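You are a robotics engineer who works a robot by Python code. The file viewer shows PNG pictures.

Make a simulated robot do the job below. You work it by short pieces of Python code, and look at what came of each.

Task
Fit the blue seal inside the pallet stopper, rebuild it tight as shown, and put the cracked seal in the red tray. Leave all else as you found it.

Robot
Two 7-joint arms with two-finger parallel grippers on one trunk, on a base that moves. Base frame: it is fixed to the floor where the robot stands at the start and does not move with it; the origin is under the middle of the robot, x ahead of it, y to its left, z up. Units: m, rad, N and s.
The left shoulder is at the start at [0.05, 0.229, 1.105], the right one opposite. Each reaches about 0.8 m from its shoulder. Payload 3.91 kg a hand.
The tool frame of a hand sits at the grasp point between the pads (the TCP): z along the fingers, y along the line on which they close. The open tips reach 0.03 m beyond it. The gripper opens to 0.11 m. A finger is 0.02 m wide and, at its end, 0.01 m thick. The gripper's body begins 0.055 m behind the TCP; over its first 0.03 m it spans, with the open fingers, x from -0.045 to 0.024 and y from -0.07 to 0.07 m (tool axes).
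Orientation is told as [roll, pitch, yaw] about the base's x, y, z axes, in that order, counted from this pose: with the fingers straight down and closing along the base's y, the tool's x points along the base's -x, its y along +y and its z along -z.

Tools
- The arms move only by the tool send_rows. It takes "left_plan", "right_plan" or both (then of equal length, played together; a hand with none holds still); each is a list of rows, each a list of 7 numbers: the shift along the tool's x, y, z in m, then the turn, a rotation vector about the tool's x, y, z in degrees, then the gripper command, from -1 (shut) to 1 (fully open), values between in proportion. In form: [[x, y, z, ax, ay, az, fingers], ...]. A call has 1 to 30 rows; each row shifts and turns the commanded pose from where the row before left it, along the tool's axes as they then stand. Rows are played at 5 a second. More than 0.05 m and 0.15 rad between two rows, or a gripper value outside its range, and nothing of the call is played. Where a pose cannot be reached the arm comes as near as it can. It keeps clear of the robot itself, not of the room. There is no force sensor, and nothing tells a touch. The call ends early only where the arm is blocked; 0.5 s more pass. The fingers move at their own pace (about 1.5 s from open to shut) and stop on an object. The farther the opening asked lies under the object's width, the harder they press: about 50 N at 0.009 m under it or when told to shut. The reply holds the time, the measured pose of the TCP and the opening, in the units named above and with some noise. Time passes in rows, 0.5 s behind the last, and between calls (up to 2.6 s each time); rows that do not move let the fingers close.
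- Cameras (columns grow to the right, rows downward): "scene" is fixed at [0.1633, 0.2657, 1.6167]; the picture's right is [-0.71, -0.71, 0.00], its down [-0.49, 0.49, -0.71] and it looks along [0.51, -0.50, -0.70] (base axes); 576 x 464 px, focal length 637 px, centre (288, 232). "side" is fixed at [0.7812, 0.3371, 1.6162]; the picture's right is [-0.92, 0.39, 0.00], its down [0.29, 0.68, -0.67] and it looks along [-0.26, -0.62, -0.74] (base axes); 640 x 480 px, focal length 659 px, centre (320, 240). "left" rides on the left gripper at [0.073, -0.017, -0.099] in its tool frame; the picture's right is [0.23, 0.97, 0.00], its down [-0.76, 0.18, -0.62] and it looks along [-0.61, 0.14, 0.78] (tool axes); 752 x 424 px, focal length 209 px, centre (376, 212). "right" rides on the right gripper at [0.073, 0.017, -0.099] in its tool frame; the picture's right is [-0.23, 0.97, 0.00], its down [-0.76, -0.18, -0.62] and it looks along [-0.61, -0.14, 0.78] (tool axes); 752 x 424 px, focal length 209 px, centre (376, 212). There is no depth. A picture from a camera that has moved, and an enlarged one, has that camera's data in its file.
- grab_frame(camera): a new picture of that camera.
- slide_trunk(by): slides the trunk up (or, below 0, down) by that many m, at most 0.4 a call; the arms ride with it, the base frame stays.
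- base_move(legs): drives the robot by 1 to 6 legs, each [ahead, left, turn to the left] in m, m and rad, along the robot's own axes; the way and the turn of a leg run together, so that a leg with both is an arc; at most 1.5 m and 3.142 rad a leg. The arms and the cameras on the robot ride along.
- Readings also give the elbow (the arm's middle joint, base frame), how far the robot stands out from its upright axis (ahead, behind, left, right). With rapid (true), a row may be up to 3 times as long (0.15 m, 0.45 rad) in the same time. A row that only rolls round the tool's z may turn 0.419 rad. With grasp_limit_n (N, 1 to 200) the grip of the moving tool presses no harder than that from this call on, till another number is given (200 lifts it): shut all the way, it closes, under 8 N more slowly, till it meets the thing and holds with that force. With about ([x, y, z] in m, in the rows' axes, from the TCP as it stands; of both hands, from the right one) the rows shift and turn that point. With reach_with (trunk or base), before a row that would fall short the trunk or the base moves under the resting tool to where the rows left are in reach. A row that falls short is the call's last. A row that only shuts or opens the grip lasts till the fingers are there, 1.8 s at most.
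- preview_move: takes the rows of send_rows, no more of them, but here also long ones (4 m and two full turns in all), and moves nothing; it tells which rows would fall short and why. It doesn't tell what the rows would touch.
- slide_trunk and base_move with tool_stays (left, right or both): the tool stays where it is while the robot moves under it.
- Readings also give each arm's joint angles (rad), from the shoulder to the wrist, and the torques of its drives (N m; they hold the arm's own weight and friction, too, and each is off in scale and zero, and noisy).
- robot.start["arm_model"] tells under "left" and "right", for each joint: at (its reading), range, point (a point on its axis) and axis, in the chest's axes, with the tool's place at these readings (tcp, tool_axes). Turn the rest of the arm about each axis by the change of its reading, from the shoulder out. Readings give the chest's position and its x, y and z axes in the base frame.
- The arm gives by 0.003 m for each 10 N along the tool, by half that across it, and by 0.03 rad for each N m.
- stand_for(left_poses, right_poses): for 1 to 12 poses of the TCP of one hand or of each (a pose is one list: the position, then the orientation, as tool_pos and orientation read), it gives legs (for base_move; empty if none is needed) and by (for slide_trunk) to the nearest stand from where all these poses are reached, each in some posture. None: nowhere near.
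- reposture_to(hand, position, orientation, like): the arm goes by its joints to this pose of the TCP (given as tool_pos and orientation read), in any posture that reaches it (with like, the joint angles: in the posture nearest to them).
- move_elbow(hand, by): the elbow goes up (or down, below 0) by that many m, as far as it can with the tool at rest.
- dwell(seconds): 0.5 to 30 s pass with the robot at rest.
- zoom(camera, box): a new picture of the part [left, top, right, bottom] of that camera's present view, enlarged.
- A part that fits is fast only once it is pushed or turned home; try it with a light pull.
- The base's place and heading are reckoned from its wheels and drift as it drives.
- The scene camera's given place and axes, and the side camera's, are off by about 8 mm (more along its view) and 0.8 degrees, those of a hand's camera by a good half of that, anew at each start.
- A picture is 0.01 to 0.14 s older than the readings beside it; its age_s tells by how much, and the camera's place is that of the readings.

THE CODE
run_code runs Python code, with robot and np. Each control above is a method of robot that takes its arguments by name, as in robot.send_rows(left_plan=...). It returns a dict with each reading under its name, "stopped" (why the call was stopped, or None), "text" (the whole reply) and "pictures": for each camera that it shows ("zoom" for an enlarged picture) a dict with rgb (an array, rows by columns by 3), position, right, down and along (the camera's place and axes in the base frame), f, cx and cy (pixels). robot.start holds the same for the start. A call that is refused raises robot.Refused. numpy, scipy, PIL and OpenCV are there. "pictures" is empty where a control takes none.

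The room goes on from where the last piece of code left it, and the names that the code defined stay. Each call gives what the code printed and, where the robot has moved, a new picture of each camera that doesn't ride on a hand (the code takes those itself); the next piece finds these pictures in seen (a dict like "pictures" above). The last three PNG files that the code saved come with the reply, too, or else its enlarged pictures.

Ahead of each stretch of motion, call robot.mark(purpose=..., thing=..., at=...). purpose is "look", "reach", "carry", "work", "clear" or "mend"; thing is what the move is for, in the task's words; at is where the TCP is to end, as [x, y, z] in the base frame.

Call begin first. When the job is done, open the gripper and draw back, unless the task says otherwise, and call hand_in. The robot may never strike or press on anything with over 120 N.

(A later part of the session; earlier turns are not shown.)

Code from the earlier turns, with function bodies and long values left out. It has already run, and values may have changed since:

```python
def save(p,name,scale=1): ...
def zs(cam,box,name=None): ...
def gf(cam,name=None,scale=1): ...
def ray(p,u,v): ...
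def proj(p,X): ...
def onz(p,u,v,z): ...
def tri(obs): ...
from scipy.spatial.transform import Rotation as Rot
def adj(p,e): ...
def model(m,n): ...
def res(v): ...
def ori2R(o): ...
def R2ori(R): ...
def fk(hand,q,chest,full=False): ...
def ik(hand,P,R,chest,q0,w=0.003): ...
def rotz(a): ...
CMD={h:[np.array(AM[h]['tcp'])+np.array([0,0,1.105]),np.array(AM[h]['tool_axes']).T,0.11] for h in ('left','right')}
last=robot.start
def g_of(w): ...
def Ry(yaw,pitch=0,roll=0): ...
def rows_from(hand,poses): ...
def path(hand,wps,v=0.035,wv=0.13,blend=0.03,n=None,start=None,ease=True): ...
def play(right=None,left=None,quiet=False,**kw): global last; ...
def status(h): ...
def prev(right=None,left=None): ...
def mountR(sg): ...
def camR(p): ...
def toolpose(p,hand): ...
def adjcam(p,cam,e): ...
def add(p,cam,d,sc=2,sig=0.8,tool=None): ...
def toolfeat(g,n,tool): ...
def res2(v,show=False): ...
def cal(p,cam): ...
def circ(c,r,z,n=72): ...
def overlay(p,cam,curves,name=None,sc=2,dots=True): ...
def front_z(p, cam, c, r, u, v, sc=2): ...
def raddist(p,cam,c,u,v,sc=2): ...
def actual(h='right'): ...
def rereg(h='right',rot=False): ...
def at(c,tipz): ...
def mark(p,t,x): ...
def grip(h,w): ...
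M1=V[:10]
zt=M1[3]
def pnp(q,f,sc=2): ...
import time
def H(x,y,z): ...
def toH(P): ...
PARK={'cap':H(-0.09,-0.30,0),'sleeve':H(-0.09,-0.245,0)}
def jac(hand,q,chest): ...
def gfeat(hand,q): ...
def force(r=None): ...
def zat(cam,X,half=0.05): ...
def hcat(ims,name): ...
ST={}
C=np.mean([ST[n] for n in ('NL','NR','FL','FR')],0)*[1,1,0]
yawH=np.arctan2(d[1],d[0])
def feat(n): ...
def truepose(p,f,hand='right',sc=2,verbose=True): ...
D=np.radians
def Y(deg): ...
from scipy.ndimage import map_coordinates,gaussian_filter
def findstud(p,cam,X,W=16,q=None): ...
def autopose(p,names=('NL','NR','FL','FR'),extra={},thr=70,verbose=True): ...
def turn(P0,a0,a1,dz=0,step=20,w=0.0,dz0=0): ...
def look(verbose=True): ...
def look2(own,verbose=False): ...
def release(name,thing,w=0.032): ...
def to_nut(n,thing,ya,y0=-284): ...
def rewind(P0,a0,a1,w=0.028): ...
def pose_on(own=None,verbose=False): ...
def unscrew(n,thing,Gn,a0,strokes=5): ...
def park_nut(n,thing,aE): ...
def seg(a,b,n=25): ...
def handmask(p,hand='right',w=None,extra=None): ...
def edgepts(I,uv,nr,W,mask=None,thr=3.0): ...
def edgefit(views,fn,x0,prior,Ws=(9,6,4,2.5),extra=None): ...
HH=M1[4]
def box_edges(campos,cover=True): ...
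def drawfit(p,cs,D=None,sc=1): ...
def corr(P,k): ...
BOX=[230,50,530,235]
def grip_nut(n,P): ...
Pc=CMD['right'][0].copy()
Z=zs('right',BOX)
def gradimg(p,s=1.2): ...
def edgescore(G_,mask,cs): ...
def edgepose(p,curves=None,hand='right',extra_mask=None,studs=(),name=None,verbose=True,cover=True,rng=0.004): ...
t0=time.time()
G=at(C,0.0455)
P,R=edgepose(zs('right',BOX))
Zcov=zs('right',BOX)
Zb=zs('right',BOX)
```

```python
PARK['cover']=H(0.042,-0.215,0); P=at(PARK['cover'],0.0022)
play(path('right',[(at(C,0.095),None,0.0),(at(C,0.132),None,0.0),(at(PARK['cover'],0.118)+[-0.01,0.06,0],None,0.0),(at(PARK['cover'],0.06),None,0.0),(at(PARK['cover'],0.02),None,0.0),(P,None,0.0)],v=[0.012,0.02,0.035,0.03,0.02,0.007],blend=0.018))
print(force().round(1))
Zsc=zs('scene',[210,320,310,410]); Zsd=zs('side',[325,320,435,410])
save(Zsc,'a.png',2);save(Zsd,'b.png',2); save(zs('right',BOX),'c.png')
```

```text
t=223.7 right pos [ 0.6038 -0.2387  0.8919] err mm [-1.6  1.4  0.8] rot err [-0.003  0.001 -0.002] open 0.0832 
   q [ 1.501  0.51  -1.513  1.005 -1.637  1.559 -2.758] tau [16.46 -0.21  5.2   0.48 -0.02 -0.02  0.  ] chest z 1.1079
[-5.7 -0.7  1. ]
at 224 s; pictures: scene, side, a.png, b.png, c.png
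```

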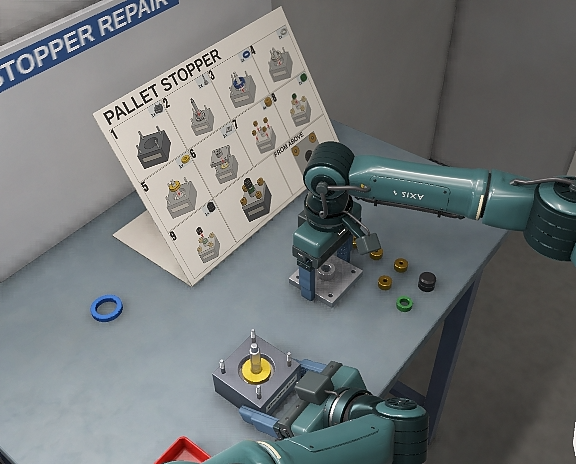

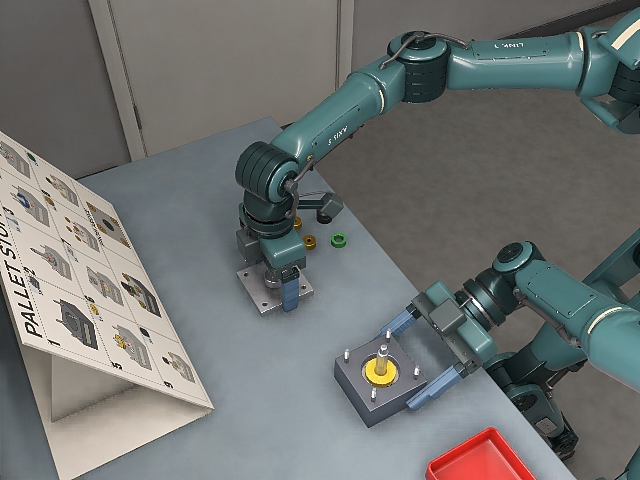

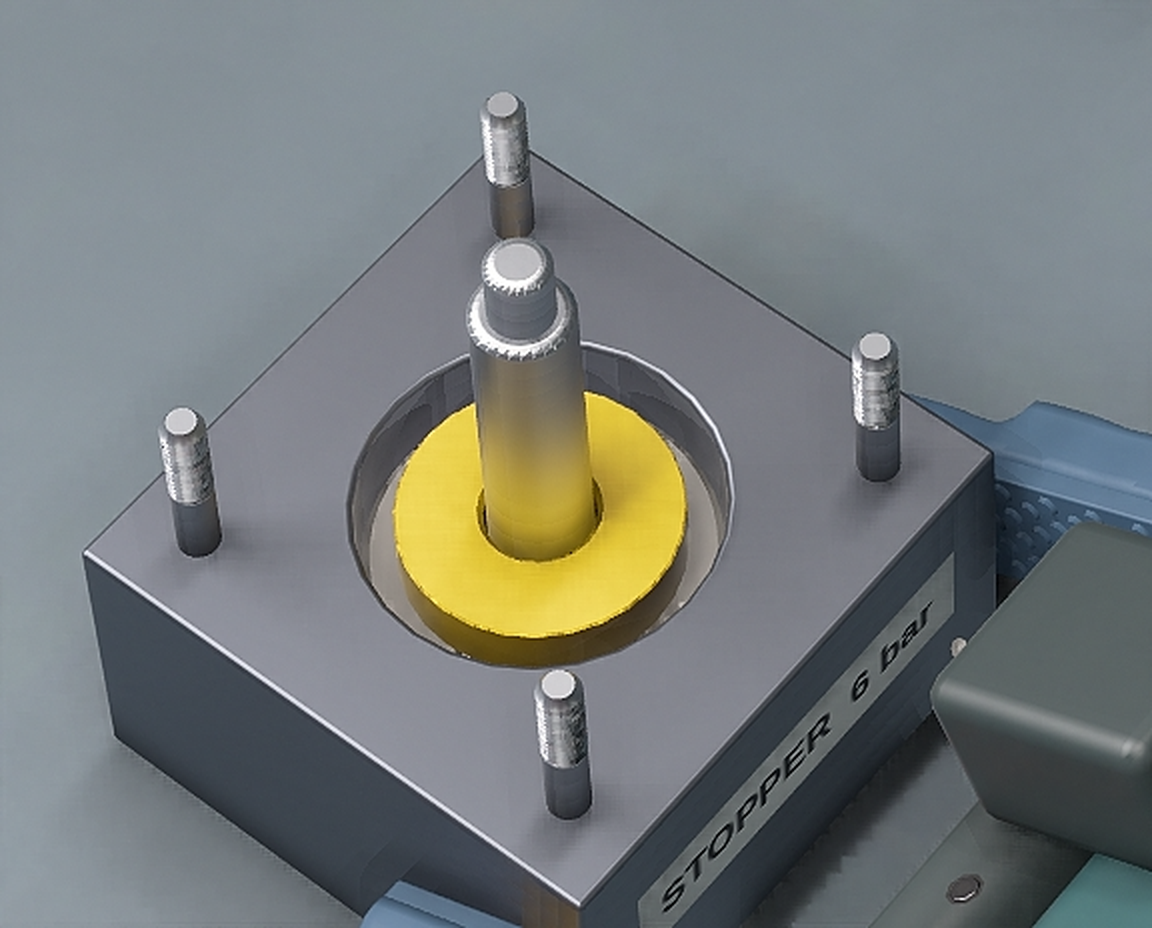

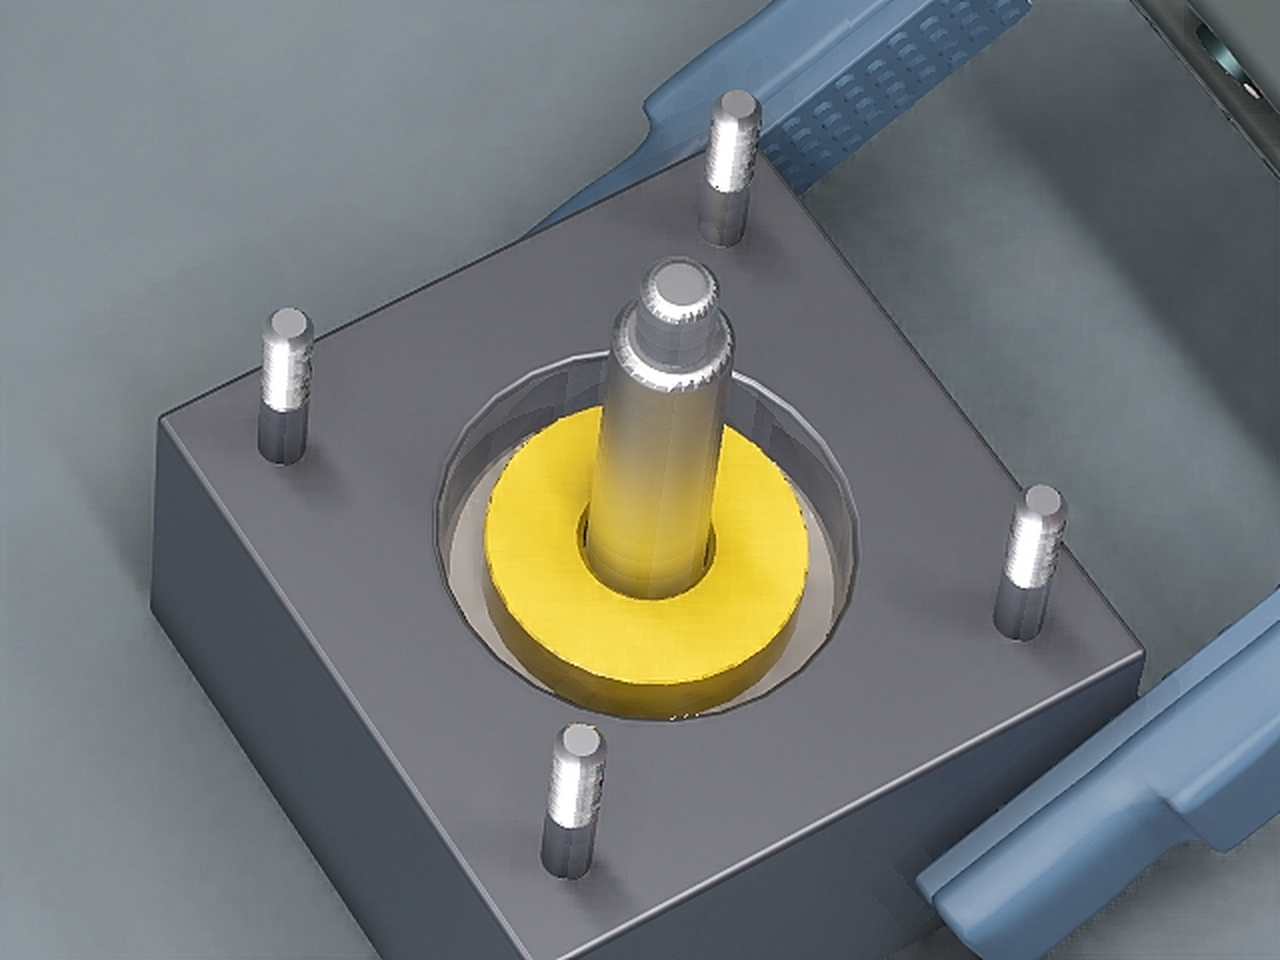

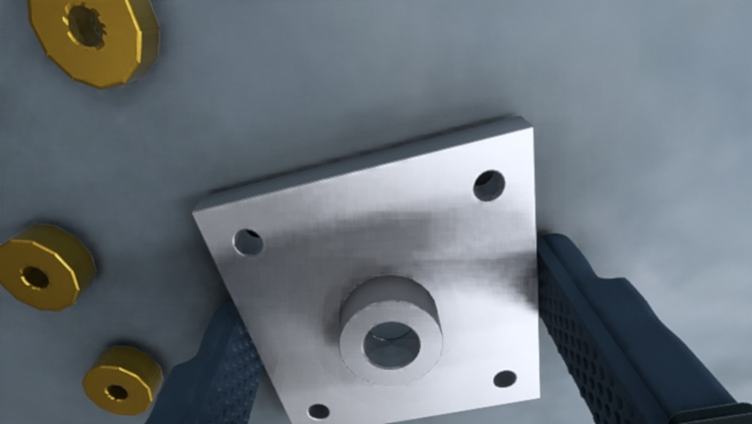

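```python
qa,qb=cal(Zsc,'scene'),cal(Zsd,'side')
for n,a,b in [('NL',(559,685),(1043,499)),('NR',(875,346),(738,104)),('FR',(503,104),(289,323)),('FL',(182,420),(581,740)),('rod',(517,261),(680,283))]:
    X,e=tri([(qa,a[0]/2,a[1]/2),(qb,b[0]/2,b[1]/2)]); print(n,X,toH(X),(X-ST[n])*1000,e); ST[n]=X
C=np.mean([ST[n] for n in ('NL','NR','FL','FR')],0)*[1,1,0]; d=(ST['FL']+ST['FR']-ST['NL']-ST['NR']);yawH2=np.arctan2(d[1],d[0]);print(C,yawH2,yawH)
def fitcirc(views,c0,r0,z0,prior=(.003,.003,.002,.003),Ws=(9,6,4,2.5),arc=None):
    qs=[v[2] for v in views]
    def fn(x,i):
        X=circ(x[:2],x[2],x[3],90); return [proj(qs[i],X)]
    x,inl,D_=edgefit([(v[0],v[1]) for v in views],fn,np.array([c0[0],c0[1],r0,z0]),np.array(prior),Ws=Ws)
    return x,inl,fn,D_
vw=[(Zsc,None,qa),(Zsd,None,qb)]
for nm,r0,z0 in [('bore',0.0208,HH),('yellow',0.0158,0.039)]:
    x,inl,fn,D_=fitcirc(vw,C,r0,zt+z0,Ws=(6,4,2.5)); print(nm,toH([x[0],x[1],x[3]]),x[2],inl)
print('rod r',raddist(Zsd,'side',ST['rod'],606,380),raddist(Zsd,'side',ST['rod'],730,380),'tip',raddist(Zsd,'side',ST['rod'],637,310),raddist(Zsd,'side',ST['rod'],717,310),'stud',raddist(Zsd,'side',ST['FL'],548,800),raddist(Zsd,'side',ST['FL'],600,800),'shoulder',front_z(Zsd,'side',ST['rod'],.006,671,391))
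release('cover','cover',w=0.094)
Pc=CMD['right'][0].copy()
G=at(ST['rod'],0.066); mark('reach','piston',G)
play(path('right',[(Pc+[0,0,0.05],None,0.094),(at(C,0.118)+[0.01,-0.085,0],None,0.05),(at(ST['rod'],0.12),None,0.028),(at(ST['rod'],0.09),None,0.026)],v=[0.025,0.038,0.03,0.018],blend=0.02))
Z=zs('right',BOX);P,R=edgepose(Z,name='a.png',cover=False)
```

```text
NL [ 0.5051 -0.0037  0.9287] [-0.0312  0.0311  0.0698] [-0.1065  0.072  -0.0089] [0. 0.]
NR [ 0.5125 -0.0653  0.9287] [-0.0307 -0.0309  0.0698] [ 0.261   0.1638 -0.052 ] [0.0001 0.0001]
FR [ 0.5742 -0.058   0.9287] [ 0.0313 -0.0306  0.0698] [ 0.1737  0.4146 -0.1139] [0.0001 0.0001]
FL [0.5668 0.0036 0.9288] [0.031  0.0315 0.0699] [-0.1262  0.4926  0.1399] [0.0002 0.0002]
rod [ 0.5397 -0.0307  0.9549] [0.0001 0.0004 0.0961] [ 0.6551  0.7646 -0.0995] [0. 0.]
[ 0.5396 -0.0309  0.    ] 0.11748148720992038 0.1120157809256468
bore [ 0.0001 -0.0003  0.0436] 0.020219405228888897 (74, 130)
yellow [ 0.0002 -0.0001  0.0376] 0.01673053823932554 (45, 65)
rod r 0.006796078723324419 -0.00705825687401104 tip 0.004325377811230509 -0.004495808021885179 stud 0.0026833479555246975 -0.00303541514674523 shoulder 0.08332866946238171
t=227.7 right pos [ 0.5386 -0.0289  0.9801] err mm [-1.1  1.8  1.2] rot err [-0.003  0.001 -0.004] open 0.026 
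   q [ 1.653  0.183 -1.491  1.164 -1.538  1.693 -2.264] tau [14.7   0.58  5.16  0.55 -0.05 -0.01 -0.01] chest z 1.1076
true [ 0.539  -0.0298  0.9805] true-CMD [-0.7  0.9  1.6] true-read [ 0.4 -0.9  0.4] rot [-0.003 -0.001 -0.005] inl (91, 99) []
at 228 s; pictures: scene, side, a.png
```

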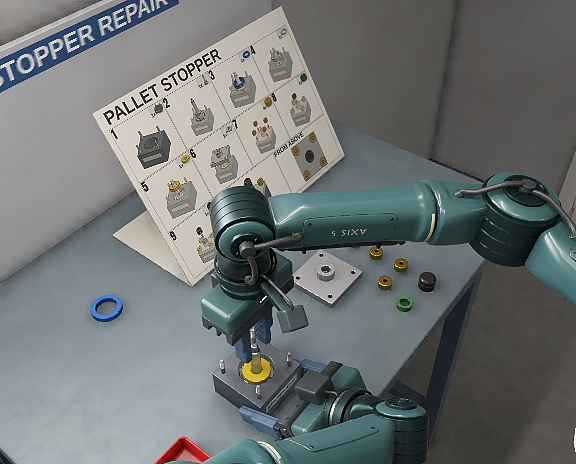

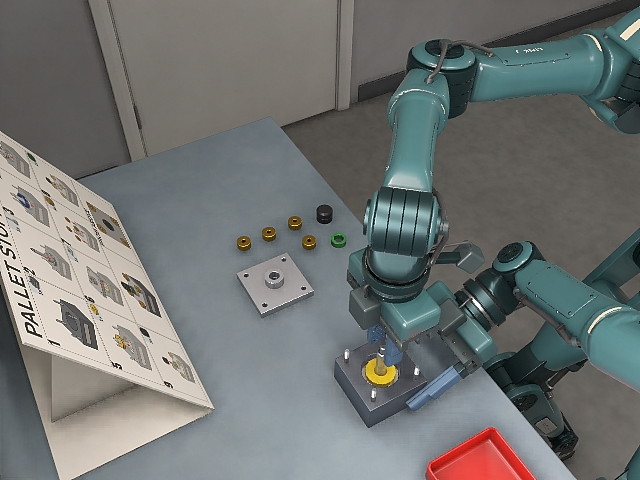

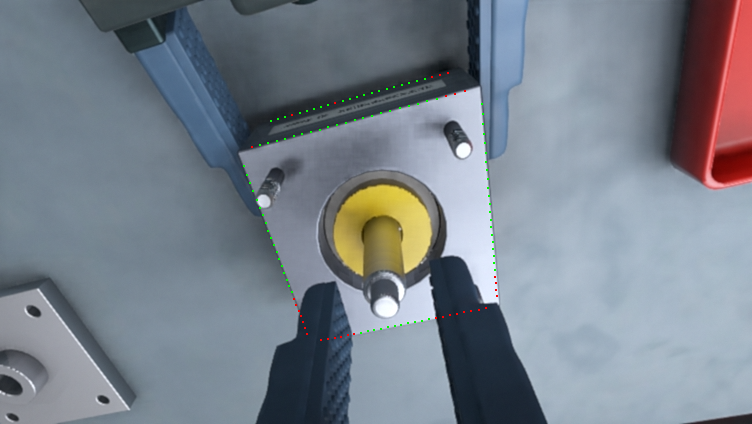

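```python
yawH=0.1168; M1[0],M1[1],M1[2]=C[0],C[1],yawH
P,R=edgepose(Z,cover=False); corr(P,0.6); G=at(ST['rod'],0.064)
play(path('right',[(G,Y(0),0.022)],v=0.009),quiet=True)
P,R=edgepose(zs('right',BOX),cover=False); assert np.abs(P-G).max()<0.002; corr(P,0.7)
play([(G,Y(0),0.018),(G,Y(0),0.0)])
Zpis=zs('right',BOX);Ppis,Rpis=edgepose(Zpis,cover=False)
PARK['piston']=H(0.02,-0.108,0)
mark('carry','piston',at(PARK['piston'],0.06))
play([(G+[0,0,d],Y(0),0.0) for d in (0.002,0.006,0.012)]);print(force())
Zb=zs('right',BOX); hcat([Zpis,Zb],'a.png'); hcat([zs('side',[320,315,440,430]),zs('scene',[210,320,310,410])],'b.png')
```

```text
true [ 0.539  -0.0299  0.9805] true-CMD [-0.7  0.8  1.6] true-read [ 0.4 -1.   0.4] rot [-0.003 -0.001 -0.005] inl (96, 100) []
true [ 0.5398 -0.0296  0.9532] true-CMD [0.2 1.1 0.3] true-read [-0.2 -0.7 -0.4] rot [-0.004 -0.001  0.001] inl (85, 91) []
t=230.0 right pos [ 0.538  -0.0305  0.9537] err mm [-1.7  0.2  0.8] rot err [-0.003 -0.001  0.   ] open 0.0126 
   q [ 1.609  0.192 -1.511  1.178 -1.564  1.649 -2.271] tau [15.04  0.33  5.19  0.57 -0.08 -0.01 -0.03] chest z 1.1076
true [ 0.5399 -0.031   0.9533] true-CMD [ 0.2 -0.3  0.4] true-read [ 1.9 -0.5 -0.4] rot [-0.003 -0.001  0.   ] inl (91, 94) []
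t=231.0 right pos [ 0.5396 -0.0309  0.9647] err mm [-0.1 -0.2 -0.2] rot err [-0.005 -0.002  0.   ] open 0.0126 
   q [ 1.627  0.188 -1.503  1.171 -1.553  1.669 -2.274] tau [16.28 -0.31  6.06  0.23 -0.05  0.02 -0.01] chest z 1.1076
[-3.0629 -2.3138 -1.0941]
at 231 s; pictures: scene, side, a.png, b.png
```

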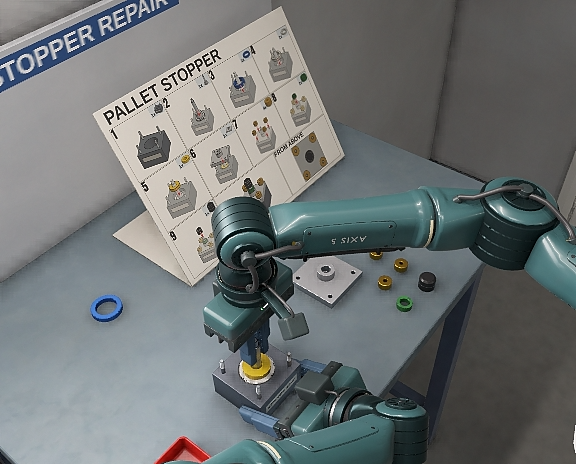

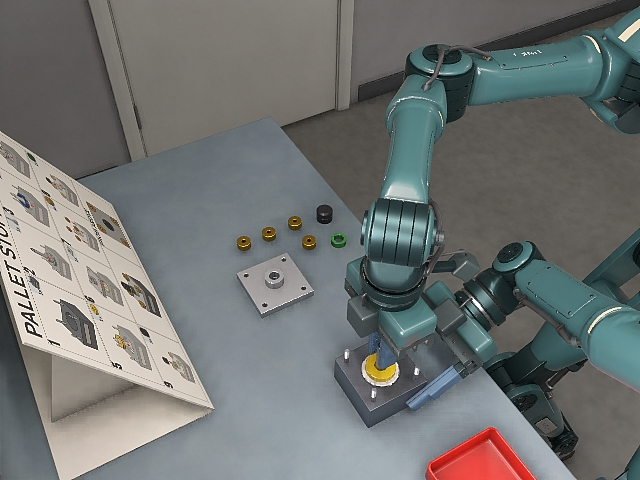

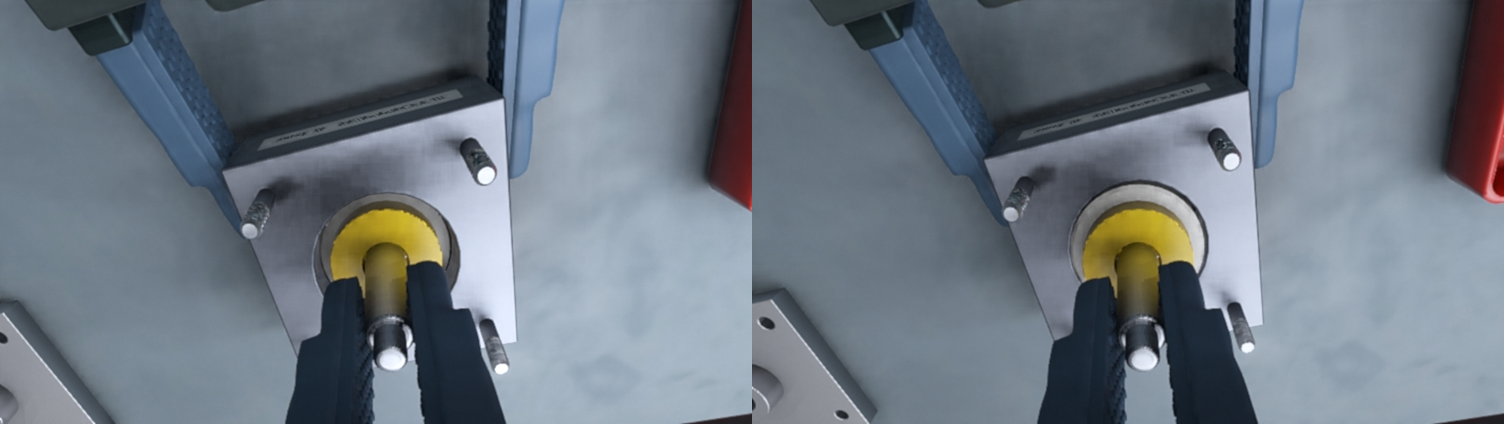

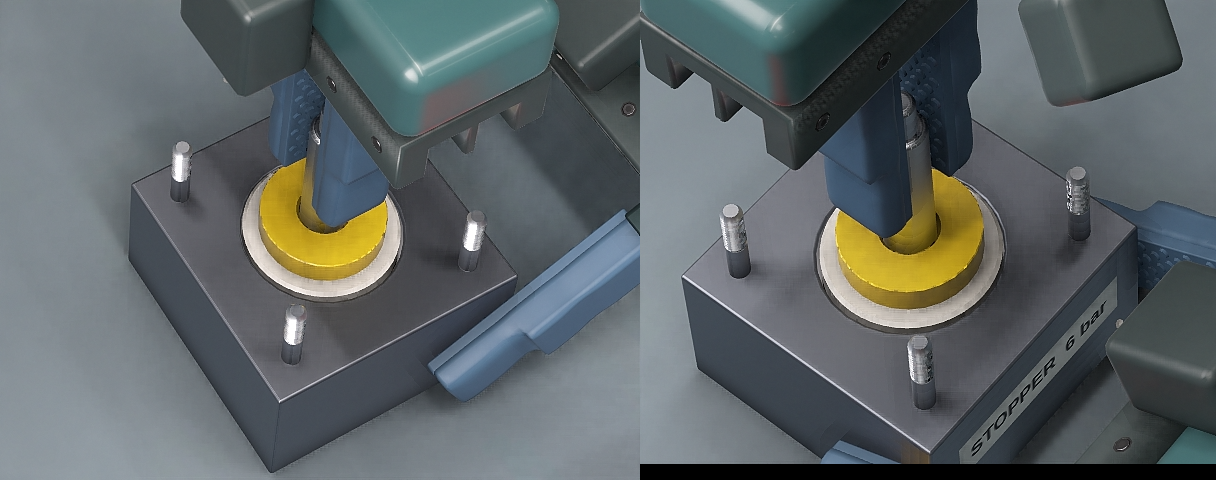

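```python
PP=PARK['piston']
play(path('right',[(at(C,0.11),None,0.0),(at(C,0.148),None,0.0),(at(PP,0.14),None,0.0),(at(PP,0.09),None,0.0),(at(PP,0.067),None,0.0)],v=[0.012,0.02,0.03,0.025,0.012],blend=0.018))
print(force().round(1))
X=PP+[0,0,0.025]; Za=zat('side',X,0.04);Zb=zat('scene',X,0.04)
cv=[circ(PP,0.02,zt)]
overlay(Za,'side',cv,'a.png');overlay(Zb,'scene',cv,'b.png'); gf('left','c.png')
```

```text
t=234.2 right pos [ 0.5697 -0.1353  0.9546] err mm [-2.4  0.5 -1.3] rot err [-0.003 -0.002  0.   ] open 0.0126 
   q [ 1.604  0.4   -1.499  1.176 -1.58   1.662 -2.48 ] tau [15.96  0.25  5.86  1.01 -0.04 -0.05  0.05] chest z 1.1076
[ 2.8  0.8 -2. ]
at 234 s; pictures: scene, side, a.png, b.png, c.png
```

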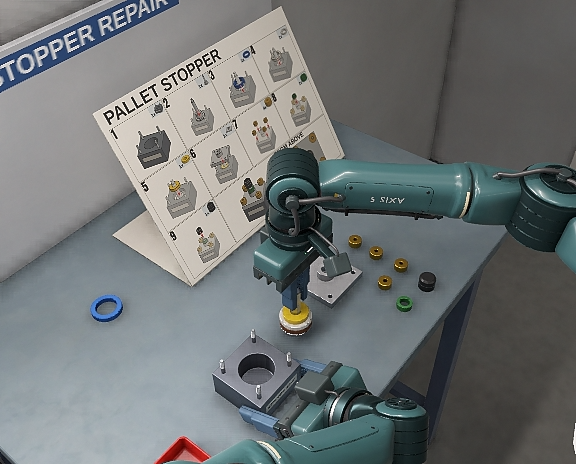

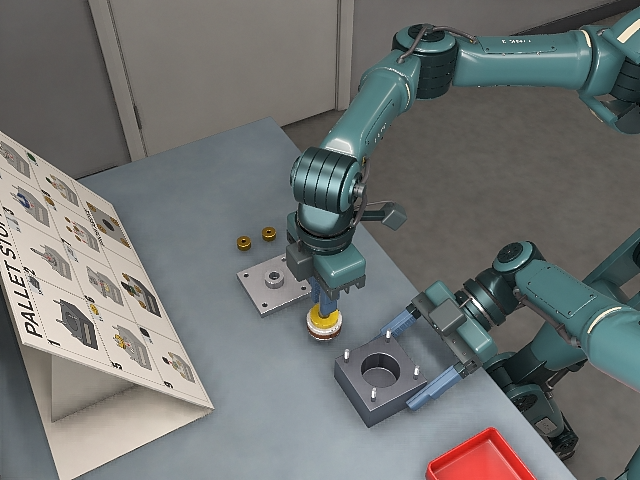

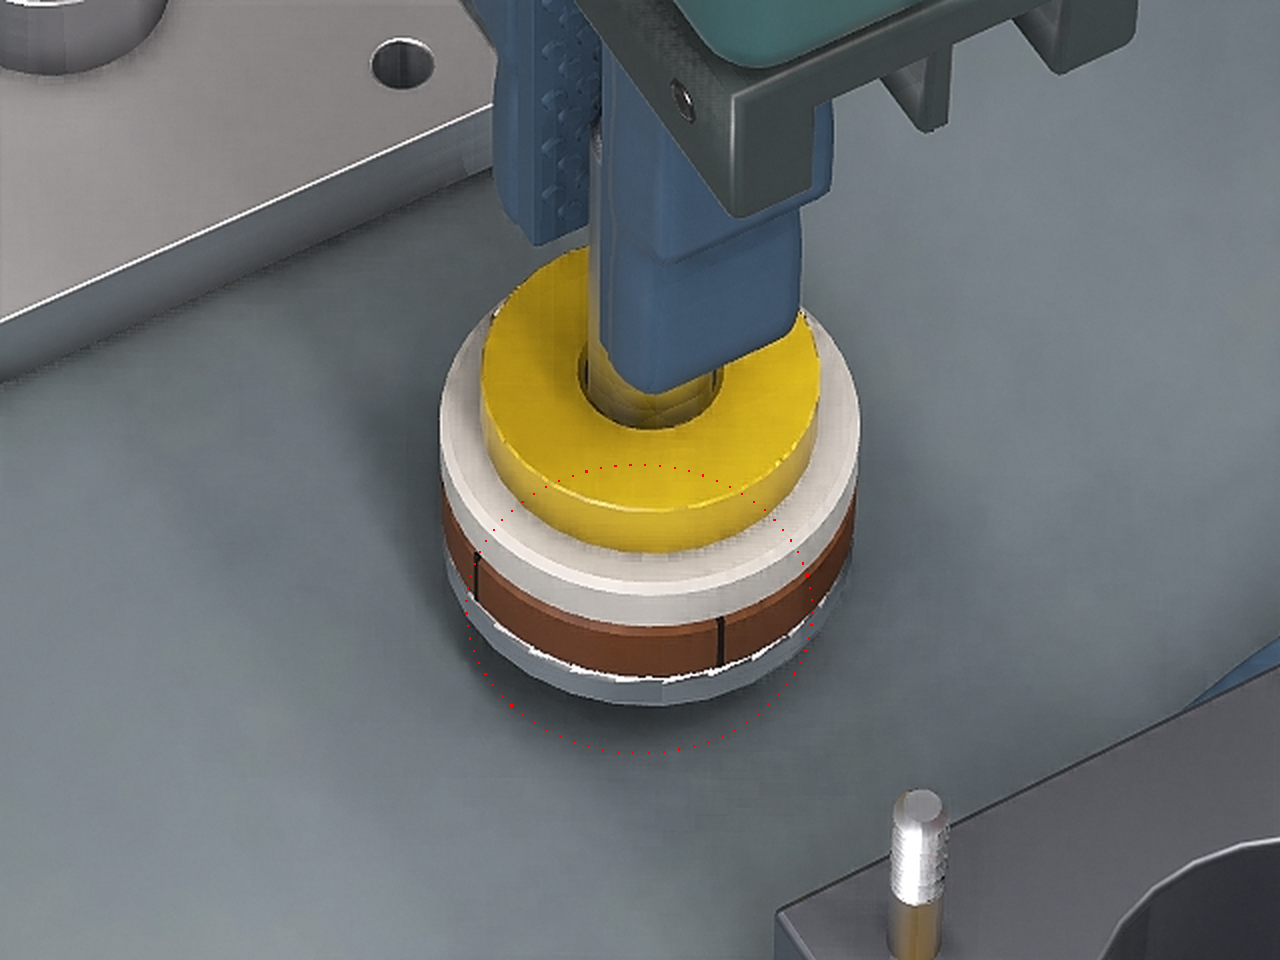

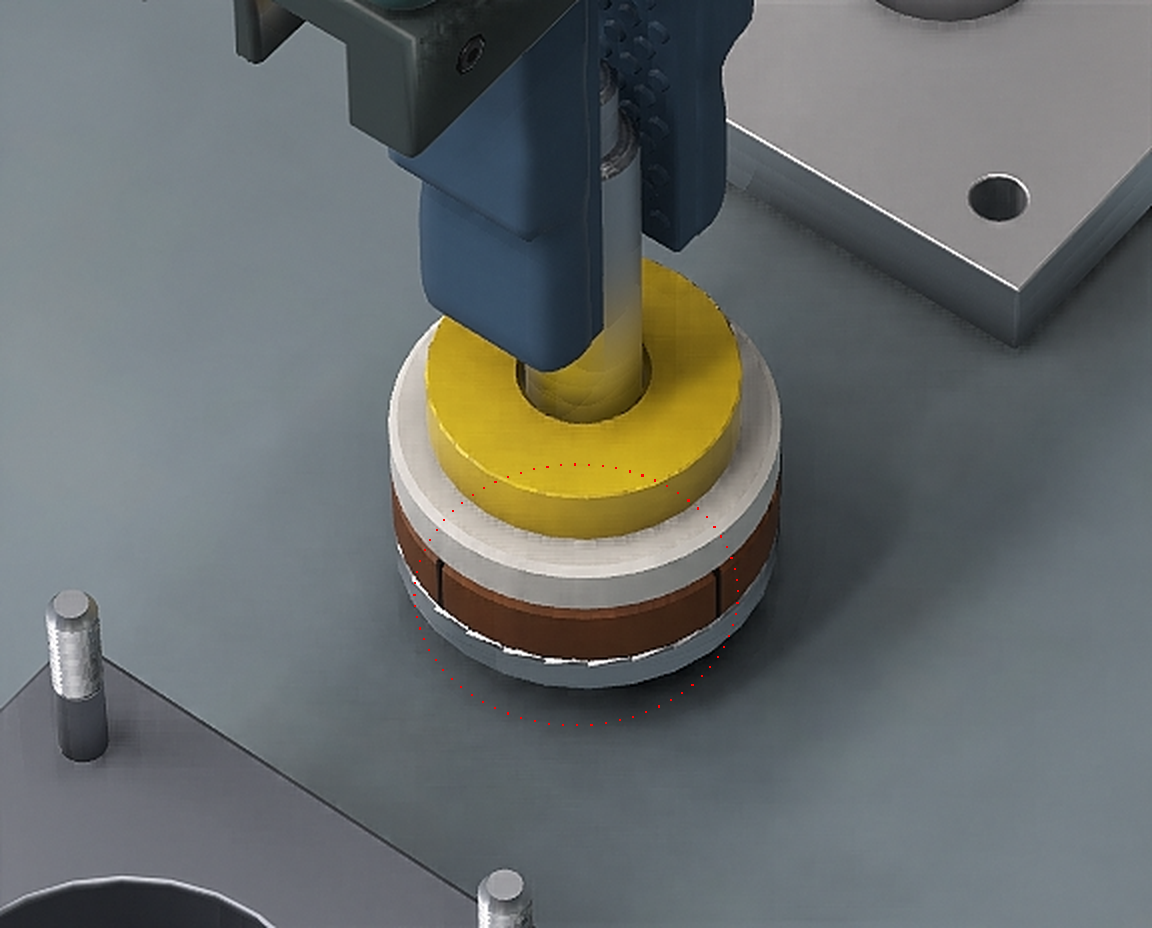

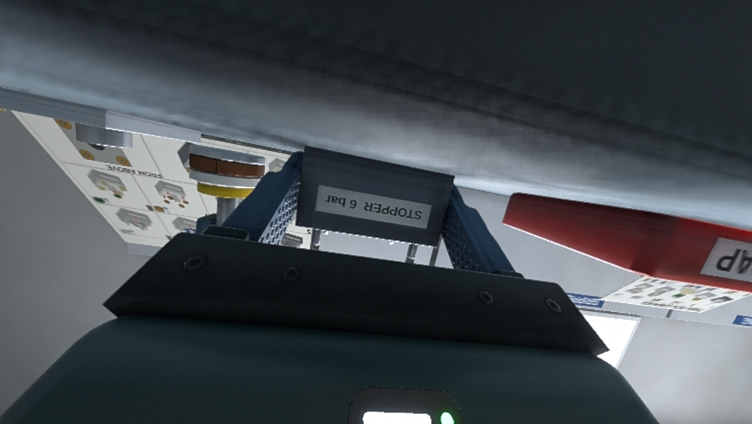

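```python
Zl=zs('left',[165,115,290,225]); 
Pt=np.array([0.5705,-0.1356,0])
for cam,Z_,l,r_ in [('side',Za,(440,430),(860,430)),('scene',Zb,(389,425),(780,425))]:
    a,b=raddist(Z_,cam,Pt,*l),raddist(Z_,cam,Pt,*r_); print(cam,'white r',(a-b)/2,'off',(a+b)/2)
for cam,Z_,l,r_ in [('side',Za,(482,385),(820,385)),('scene',Zb,(427,380),(741,380))]:
    a,b=raddist(Z_,cam,Pt,*l),raddist(Z_,cam,Pt,*r_); print(cam,'yellow r',(a-b)/2,'off',(a+b)/2)
a,b=raddist(Za,'side',Pt,579,372),raddist(Za,'side',Pt,724,372);print('yellow hole',(a-b)/2)
for n,r_,p1,p2 in [('yellow top',.019,(650,511),(584,498)),('yellow bot',.019,(650,552),(584,538)),('white top',.0238,(650,594),(584,577)),('white bot',.0238,(650,626),(584,608)),('seal top',.0238,(650,636),(584,618)),('seal bot',.0238,(650,677),(584,659)),('flange bot',.0238,(650,705),(584,688))]:
    print(n,front_z(Za,'side',Pt,r_,*p1),front_z(Zb,'scene',Pt,r_,*p2))
overlay(Zl,'left',[circ(Pt,.0238,zt),circ(Pt,.0238,zt+.01)],'a.png')
Zbore=zs('side',[325,320,435,410]);Zbore2=zs('scene',[210,320,310,410])
vw=[(Zbore2,None,cal(Zbore2,'scene')),(Zbore,None,cal(Zbore,'side'))]
x,inl,fn,D_=fitcirc(vw,C,0.0245,zt+HH,Ws=(6,4,2.5)); print('bore',toH([x[0],x[1],x[3]]),x[2],inl); hcat([drawfit(vw[i][0],fn(x,i),D_[i]) for i in (0,1)],'b.png')
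```

```text
side white r 0.023583481434977932 off 0.0006096149373784783
scene white r 0.023517084746464748 off -0.00040737319995744897
side yellow r 0.018851465474731807 off 0.000571359790261303
scene yellow r 0.018768407442894652 off -0.0004375670743410314
yellow hole 0.008074922203968595
yellow top 0.045298461180450444 0.0451674705183196
yellow bot 0.0375049443889206 0.03751497806824389
white top 0.03637469197896637 0.03628793121763407
white bot 0.030193830176011738 0.030276046685052682
seal top 0.02824897176217578 0.02832474965896592
seal bot 0.020207725354878803 0.020262571645200955
flange bot 0.014653113376826954 0.014499262822491366
bore [0.0001 0.0001 0.0434] 0.024697379620855272 (180, 182)
at 234 s; pictures: a.png, b.png
```

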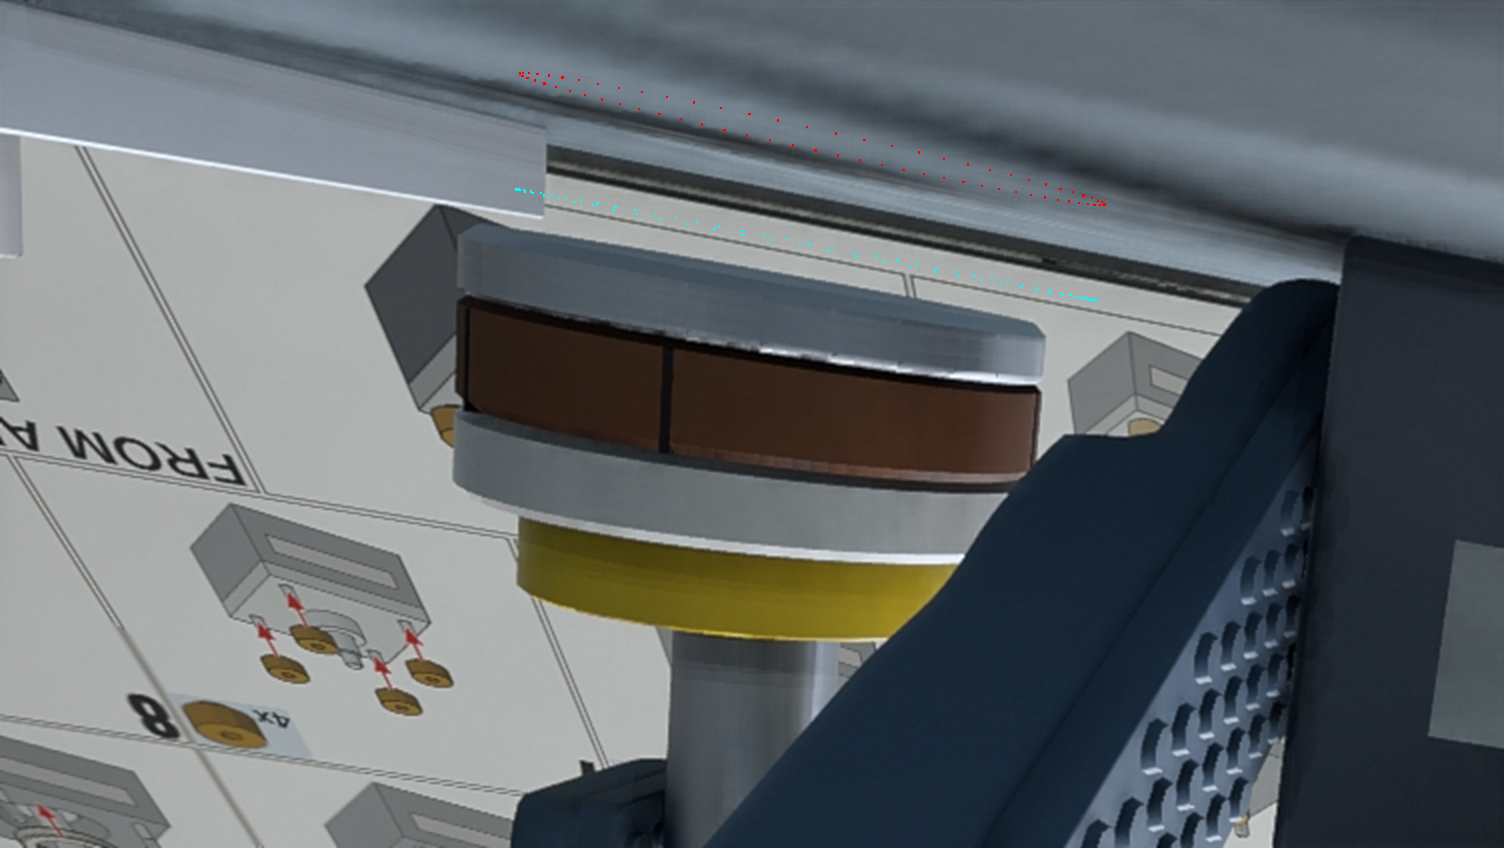

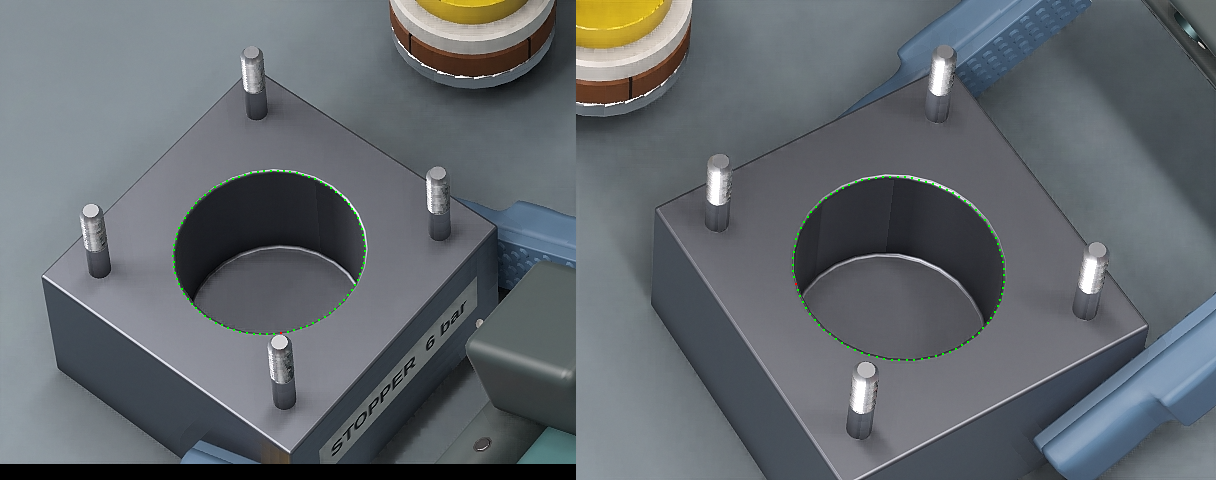

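```python
Pc=CMD['right'][0].copy()
play([(Pc-[0,0,d],Y(0),0.0) for d in (0.005,0.009,0.0115,0.013)]); print(force().round(1))
Zl=zs('left',[165,115,290,225]); save(Zl,'a.png')
```

```text
t=235.2 right pos [ 0.5717 -0.136   0.9427] err mm [-0.4 -0.2 -0.2] rot err [-0.003 -0.001  0.   ] open 0.0126 
   q [ 1.585  0.396 -1.506  1.175 -1.59   1.642 -2.482] tau [15.13 -0.68  5.06  0.4  -0.07 -0.18 -0.03] chest z 1.1077
[-4.  -1.9  2.2]
at 235 s; pictures: scene, side, a.png
```

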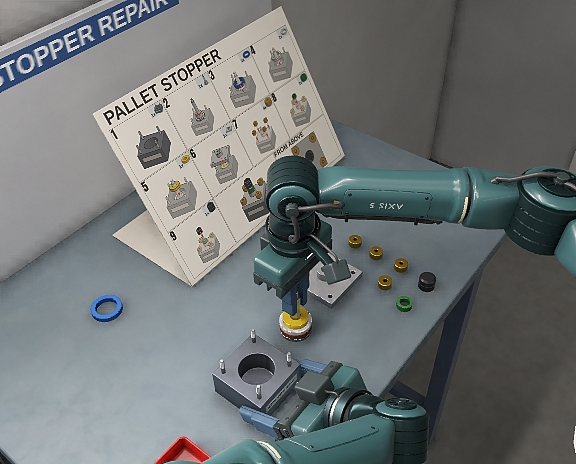

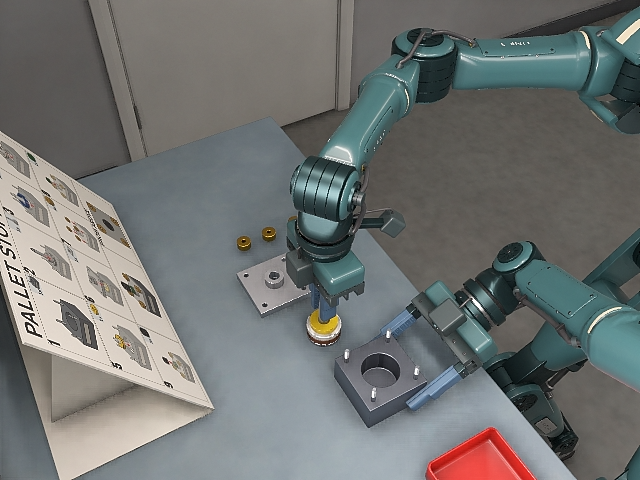

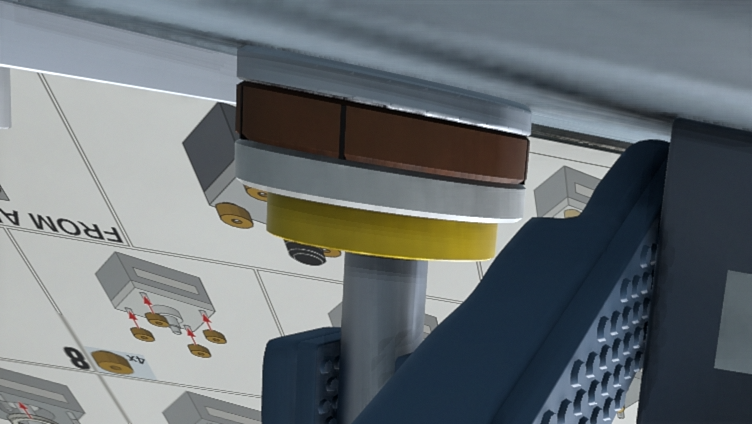

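```python
Zs=zat('scene',[0.80,0.045,zt+.005],0.04)
x,inl,fn,D_=fitcirc([(Zs,None,cal(Zs,'scene'))],onz(cal(seen['scene'],'scene'),106.5,306,zt+.0095),0.023,zt+0.0095,prior=(.004,.004,.001,.0002),Ws=(12,8,4,2.5)); print(x,inl,toH([x[0],x[1],x[3]]))
drawfit(Zs,fn(x,0),D_[0]).save('a.png'); BLUE=np.array([x[0],x[1],zt])
qs=cal(seen['scene'],'scene');qd=cal(seen['side'],'side')
print('board corner',tri([(qs,191,287),(qd,213,409)]),'board top left',tri([(qs,93,112),(qd,21,344)]))
def inbase(P,R,b): 
    Rb=rotz(b[2]); return Rb.T@(P-np.array([b[0],b[1],0])),Rb.T@R
ch=np.array([0,0,1.107]); qL=np.array(last['left_joint angles']); qR=np.array(last['right_joint angles'])
def segd(P,a,b):
    t=np.clip((P-a)@(b-a)/((b-a)@(b-a)),0,1); return np.linalg.norm(P-a-t*(b-a))
for b in [(0,0,0),(0.08,0.02,D(12)),(0.10,0.03,D(15)),(0.10,0.06,D(12)),(0.09,0.09,D(10)),(0.12,0.03,D(20)),(0.07,0.06,D(18)),(0.10,0.0,D(18))]:
    P,R=inbase(CMD['left'][0],CMD['left'][1],b); q,e1,e2=ik('left',P,R,ch,qL); pts=fk('left',q,ch,1)[2]; w=[rotz(b[2])@p+[b[0],b[1],0] for p in pts]
    cl=min(segd(np.array([ST['NL'][0]+0.085*np.cos(a),ST['NL'][1]+0.085*np.sin(a),zt+0.195]),w[3],w[5]) for a in np.linspace(0,6.3,60))
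    out=[]
    for t in (0,10,20,30):
        P,R=inbase(at(BLUE,0.003),Ry(0.35,-D(t)),b); q2,e3,e4=ik('right',P,R,ch,qR); out.append((t,round(e3,3),round(q2[3],2),round(q2[1],2)))
    print(np.round(b,2),q.round(2),round(e1,3),'cam-forearm',round(cl,3),out)
```

```text
[0.8033 0.0397 0.0236 0.8684] (91, 91) [0.2701 0.0394 0.0095]
board corner (array([ 0.7457, -0.0797,  0.8634]), array([0.0017, 0.0017])) board top left (array([ 0.8976, -0.0649,  1.1231]), array([0.0018, 0.0018]))
[0 0 0] [ 1.65 -0.03 -2.09  1.76 -2.6   1.58 -0.97] 0.0 cam-forearm 0.09 [(0, np.float64(0.108), np.float64(0.18), np.float64(-0.26)), (10, np.float64(0.093), np.float64(0.18), np.float64(-0.26)), (20, np.float64(0.079), np.float64(0.17), np.float64(-0.26)), (30, np.float64(0.066), np.float64(0.17), np.float64(-0.26))]
[0.08 0.02 0.21] [ 1.6  -0.31 -2.03  1.76 -2.6   1.69 -0.97] 0.0 cam-forearm 0.081 [(0, np.float64(0.031), np.float64(0.22), np.float64(-0.04)), (10, np.float64(0.014), np.float64(0.24), np.float64(-0.03)), (20, np.float64(0.0), np.float64(0.42), np.float64(0.06)), (30, np.float64(0.0), np.float64(0.81), np.float64(0.25))]
[0.1  0.03 0.26] [ 1.59 -0.39 -2.02  1.75 -2.6   1.71 -0.97] 0.0 cam-forearm 0.08 [(0, np.float64(0.013), np.float64(0.26), np.float64(0.04)), (10, np.float64(0.0), np.float64(0.48), np.float64(0.15)), (20, np.float64(0.0), np.float64(0.87), np.float64(0.34)), (30, np.float64(0.0), np.float64(1.09), np.float64(0.45))]
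[0.1  0.06 0.21] [ 1.47 -0.39 -1.95  1.67 -2.68  1.79 -1.07] 0.0 cam-forearm 0.085 [(0, np.float64(0.015), np.float64(0.32), np.float64(0.05)), (10, np.float64(0.0), np.float64(0.43), np.float64(0.11)), (20, np.float64(0.0), np.float64(0.84), np.float64(0.32)), (30, np.float64(0.0), np.float64(1.08), np.float64(0.44))]
[0.09 0.09 0.17] [ 1.3  -0.39 -1.84  1.56 -2.85  1.82 -1.25] 0.001 cam-forearm 0.101 [(0, np.float64(0.021), np.float64(0.37), np.float64(0.09)), (10, np.float64(0.005), np.float64(0.44), np.float64(0.13)), (20, np.float64(0.0), np.float64(0.75), np.float64(0.29)), (30, np.float64(0.0), np.float64(1.0), np.float64(0.42))]
[0.12 0.03 0.35] [ 1.39 -0.39 -1.93  1.76 -2.8   1.8  -1.16] 0.0 cam-forearm 0.093 [(0, np.float64(0.0), np.float64(0.58), np.float64(0.28)), (10, np.float64(0.0), np.float64(0.93), np.float64(0.45)), (20, np.float64(0.0), np.float64(1.16), np.float64(0.56)), (30, np.float64(0.0), np.float64(1.34), np.float64(0.65))]
[0.07 0.06 0.31] [ 1.33 -0.39 -1.85  1.56 -2.85  1.67 -1.3 ] 0.004 cam-forearm 0.11 [(0, np.float64(0.018), np.float64(0.34), np.float64(0.19)), (10, np.float64(0.002), np.float64(0.4), np.float64(0.23)), (20, np.float64(0.0), np.float64(0.8), np.float64(0.42)), (30, np.float64(0.0), np.float64(1.04), np.float64(0.55))]
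[0.1  0.   0.31] [ 1.61 -0.34 -2.03  1.82 -2.63  1.68 -0.97] 0.0 cam-forearm 0.082 [(0, np.float64(0.012), np.float64(0.2), np.float64(0.02)), (10, np.float64(0.0), np.float64(0.5), np.float64(0.17)), (20, np.float64(0.0), np.float64(0.88), np.float64(0.35)), (30, np.float64(0.0), np.float64(1.1), np.float64(0.46))]
at 235 s; pictures: a.png
```

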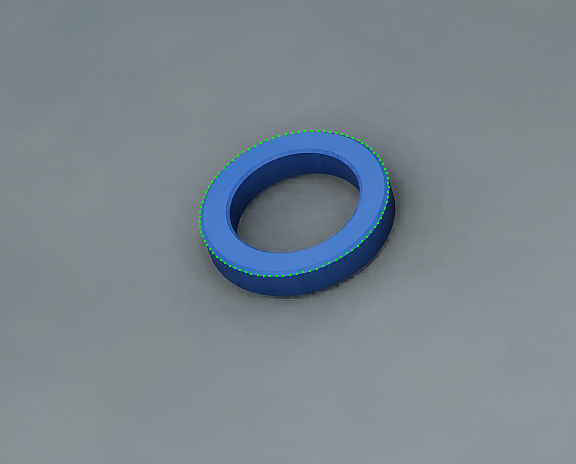

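```python
Pc=CMD['right'][0].copy(); PARK['piston_cmd']=Pc.copy()
mark('reach','white ring with yellow washer',at(Pc,0.018))
play([(Pc,Y(0),0.05),(Pc-[0,0,0.008],Y(0),0.058),(Pc-[0,0,0.02],Y(0),0.058),(Pc-[0,0,0.028],Y(0),0.058)])
X=np.array([0.571,-0.136,zt+0.025]); Za=zat('side',X,0.04);Zb=zat('scene',X,0.04); Zl=zs('left',[165,115,290,225]); Zr=zs('right',BOX)
def stackfit(views,c0,circs,prior=0.002,Ws=(8,5,3,2.5),front=None):
    """circs: list of (r,z,kind) kind: 'all','front','back'; fits centre xy and a common dz"""
    def fn(x,i):
        q=views[i][2]; a0=np.arctan2(q['position'][1]-c0[1],q['position'][0]-c0[0]); out=[]
        for r,z,kind in circs:
            t={'all':np.linspace(0,2*np.pi,72),'front':a0+np.linspace(-1.4,1.4,36),'back':a0+np.pi+np.linspace(-1.6,1.6,36)}[kind]
            out.append(proj(q,np.stack([x[0]+r*np.cos(t),x[1]+r*np.sin(t),np.full(len(t),zt+z+x[2])],1)))
        return out
    x,inl,D_=edgefit([(v[0],v[1]) for v in views],fn,np.array([c0[0],c0[1],0]),np.array([prior,prior,0.0015]),Ws=Ws)
    return x,inl,[drawfit(v[0],fn(x,i),D_[i]) for i,v in enumerate(views)]
vw=[(Za,None,cal(Za,'side')),(Zb,None,cal(Zb,'scene'))]
x,inl,ims=stackfit(vw,X,[(0.0188,0.032,'all'),(0.0188,0.0243,'front'),(0.0236,0.0168,'front'),(0.0236,0.0072,'front')]); print(x,inl); hcat(ims,'a.png'); hcat([Zl,Zr],'b.png')
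PIS=np.array([x[0],x[1],zt])
```

```text
t=237.0 right pos [ 0.5688 -0.1358  0.9141] err mm [-3.3 -0.  -0.8] rot err [-0.005 -0.002  0.   ] open 0.0577 
   q [ 1.539  0.403 -1.524  1.183 -1.614  1.595 -2.478] tau [15.17  0.4   5.26  0.89 -0.11 -0.05  0.03] chest z 1.1076
[ 0.5714 -0.1364 -0.0004] (216, 250)
at 237 s; pictures: scene, side, a.png, b.png
```

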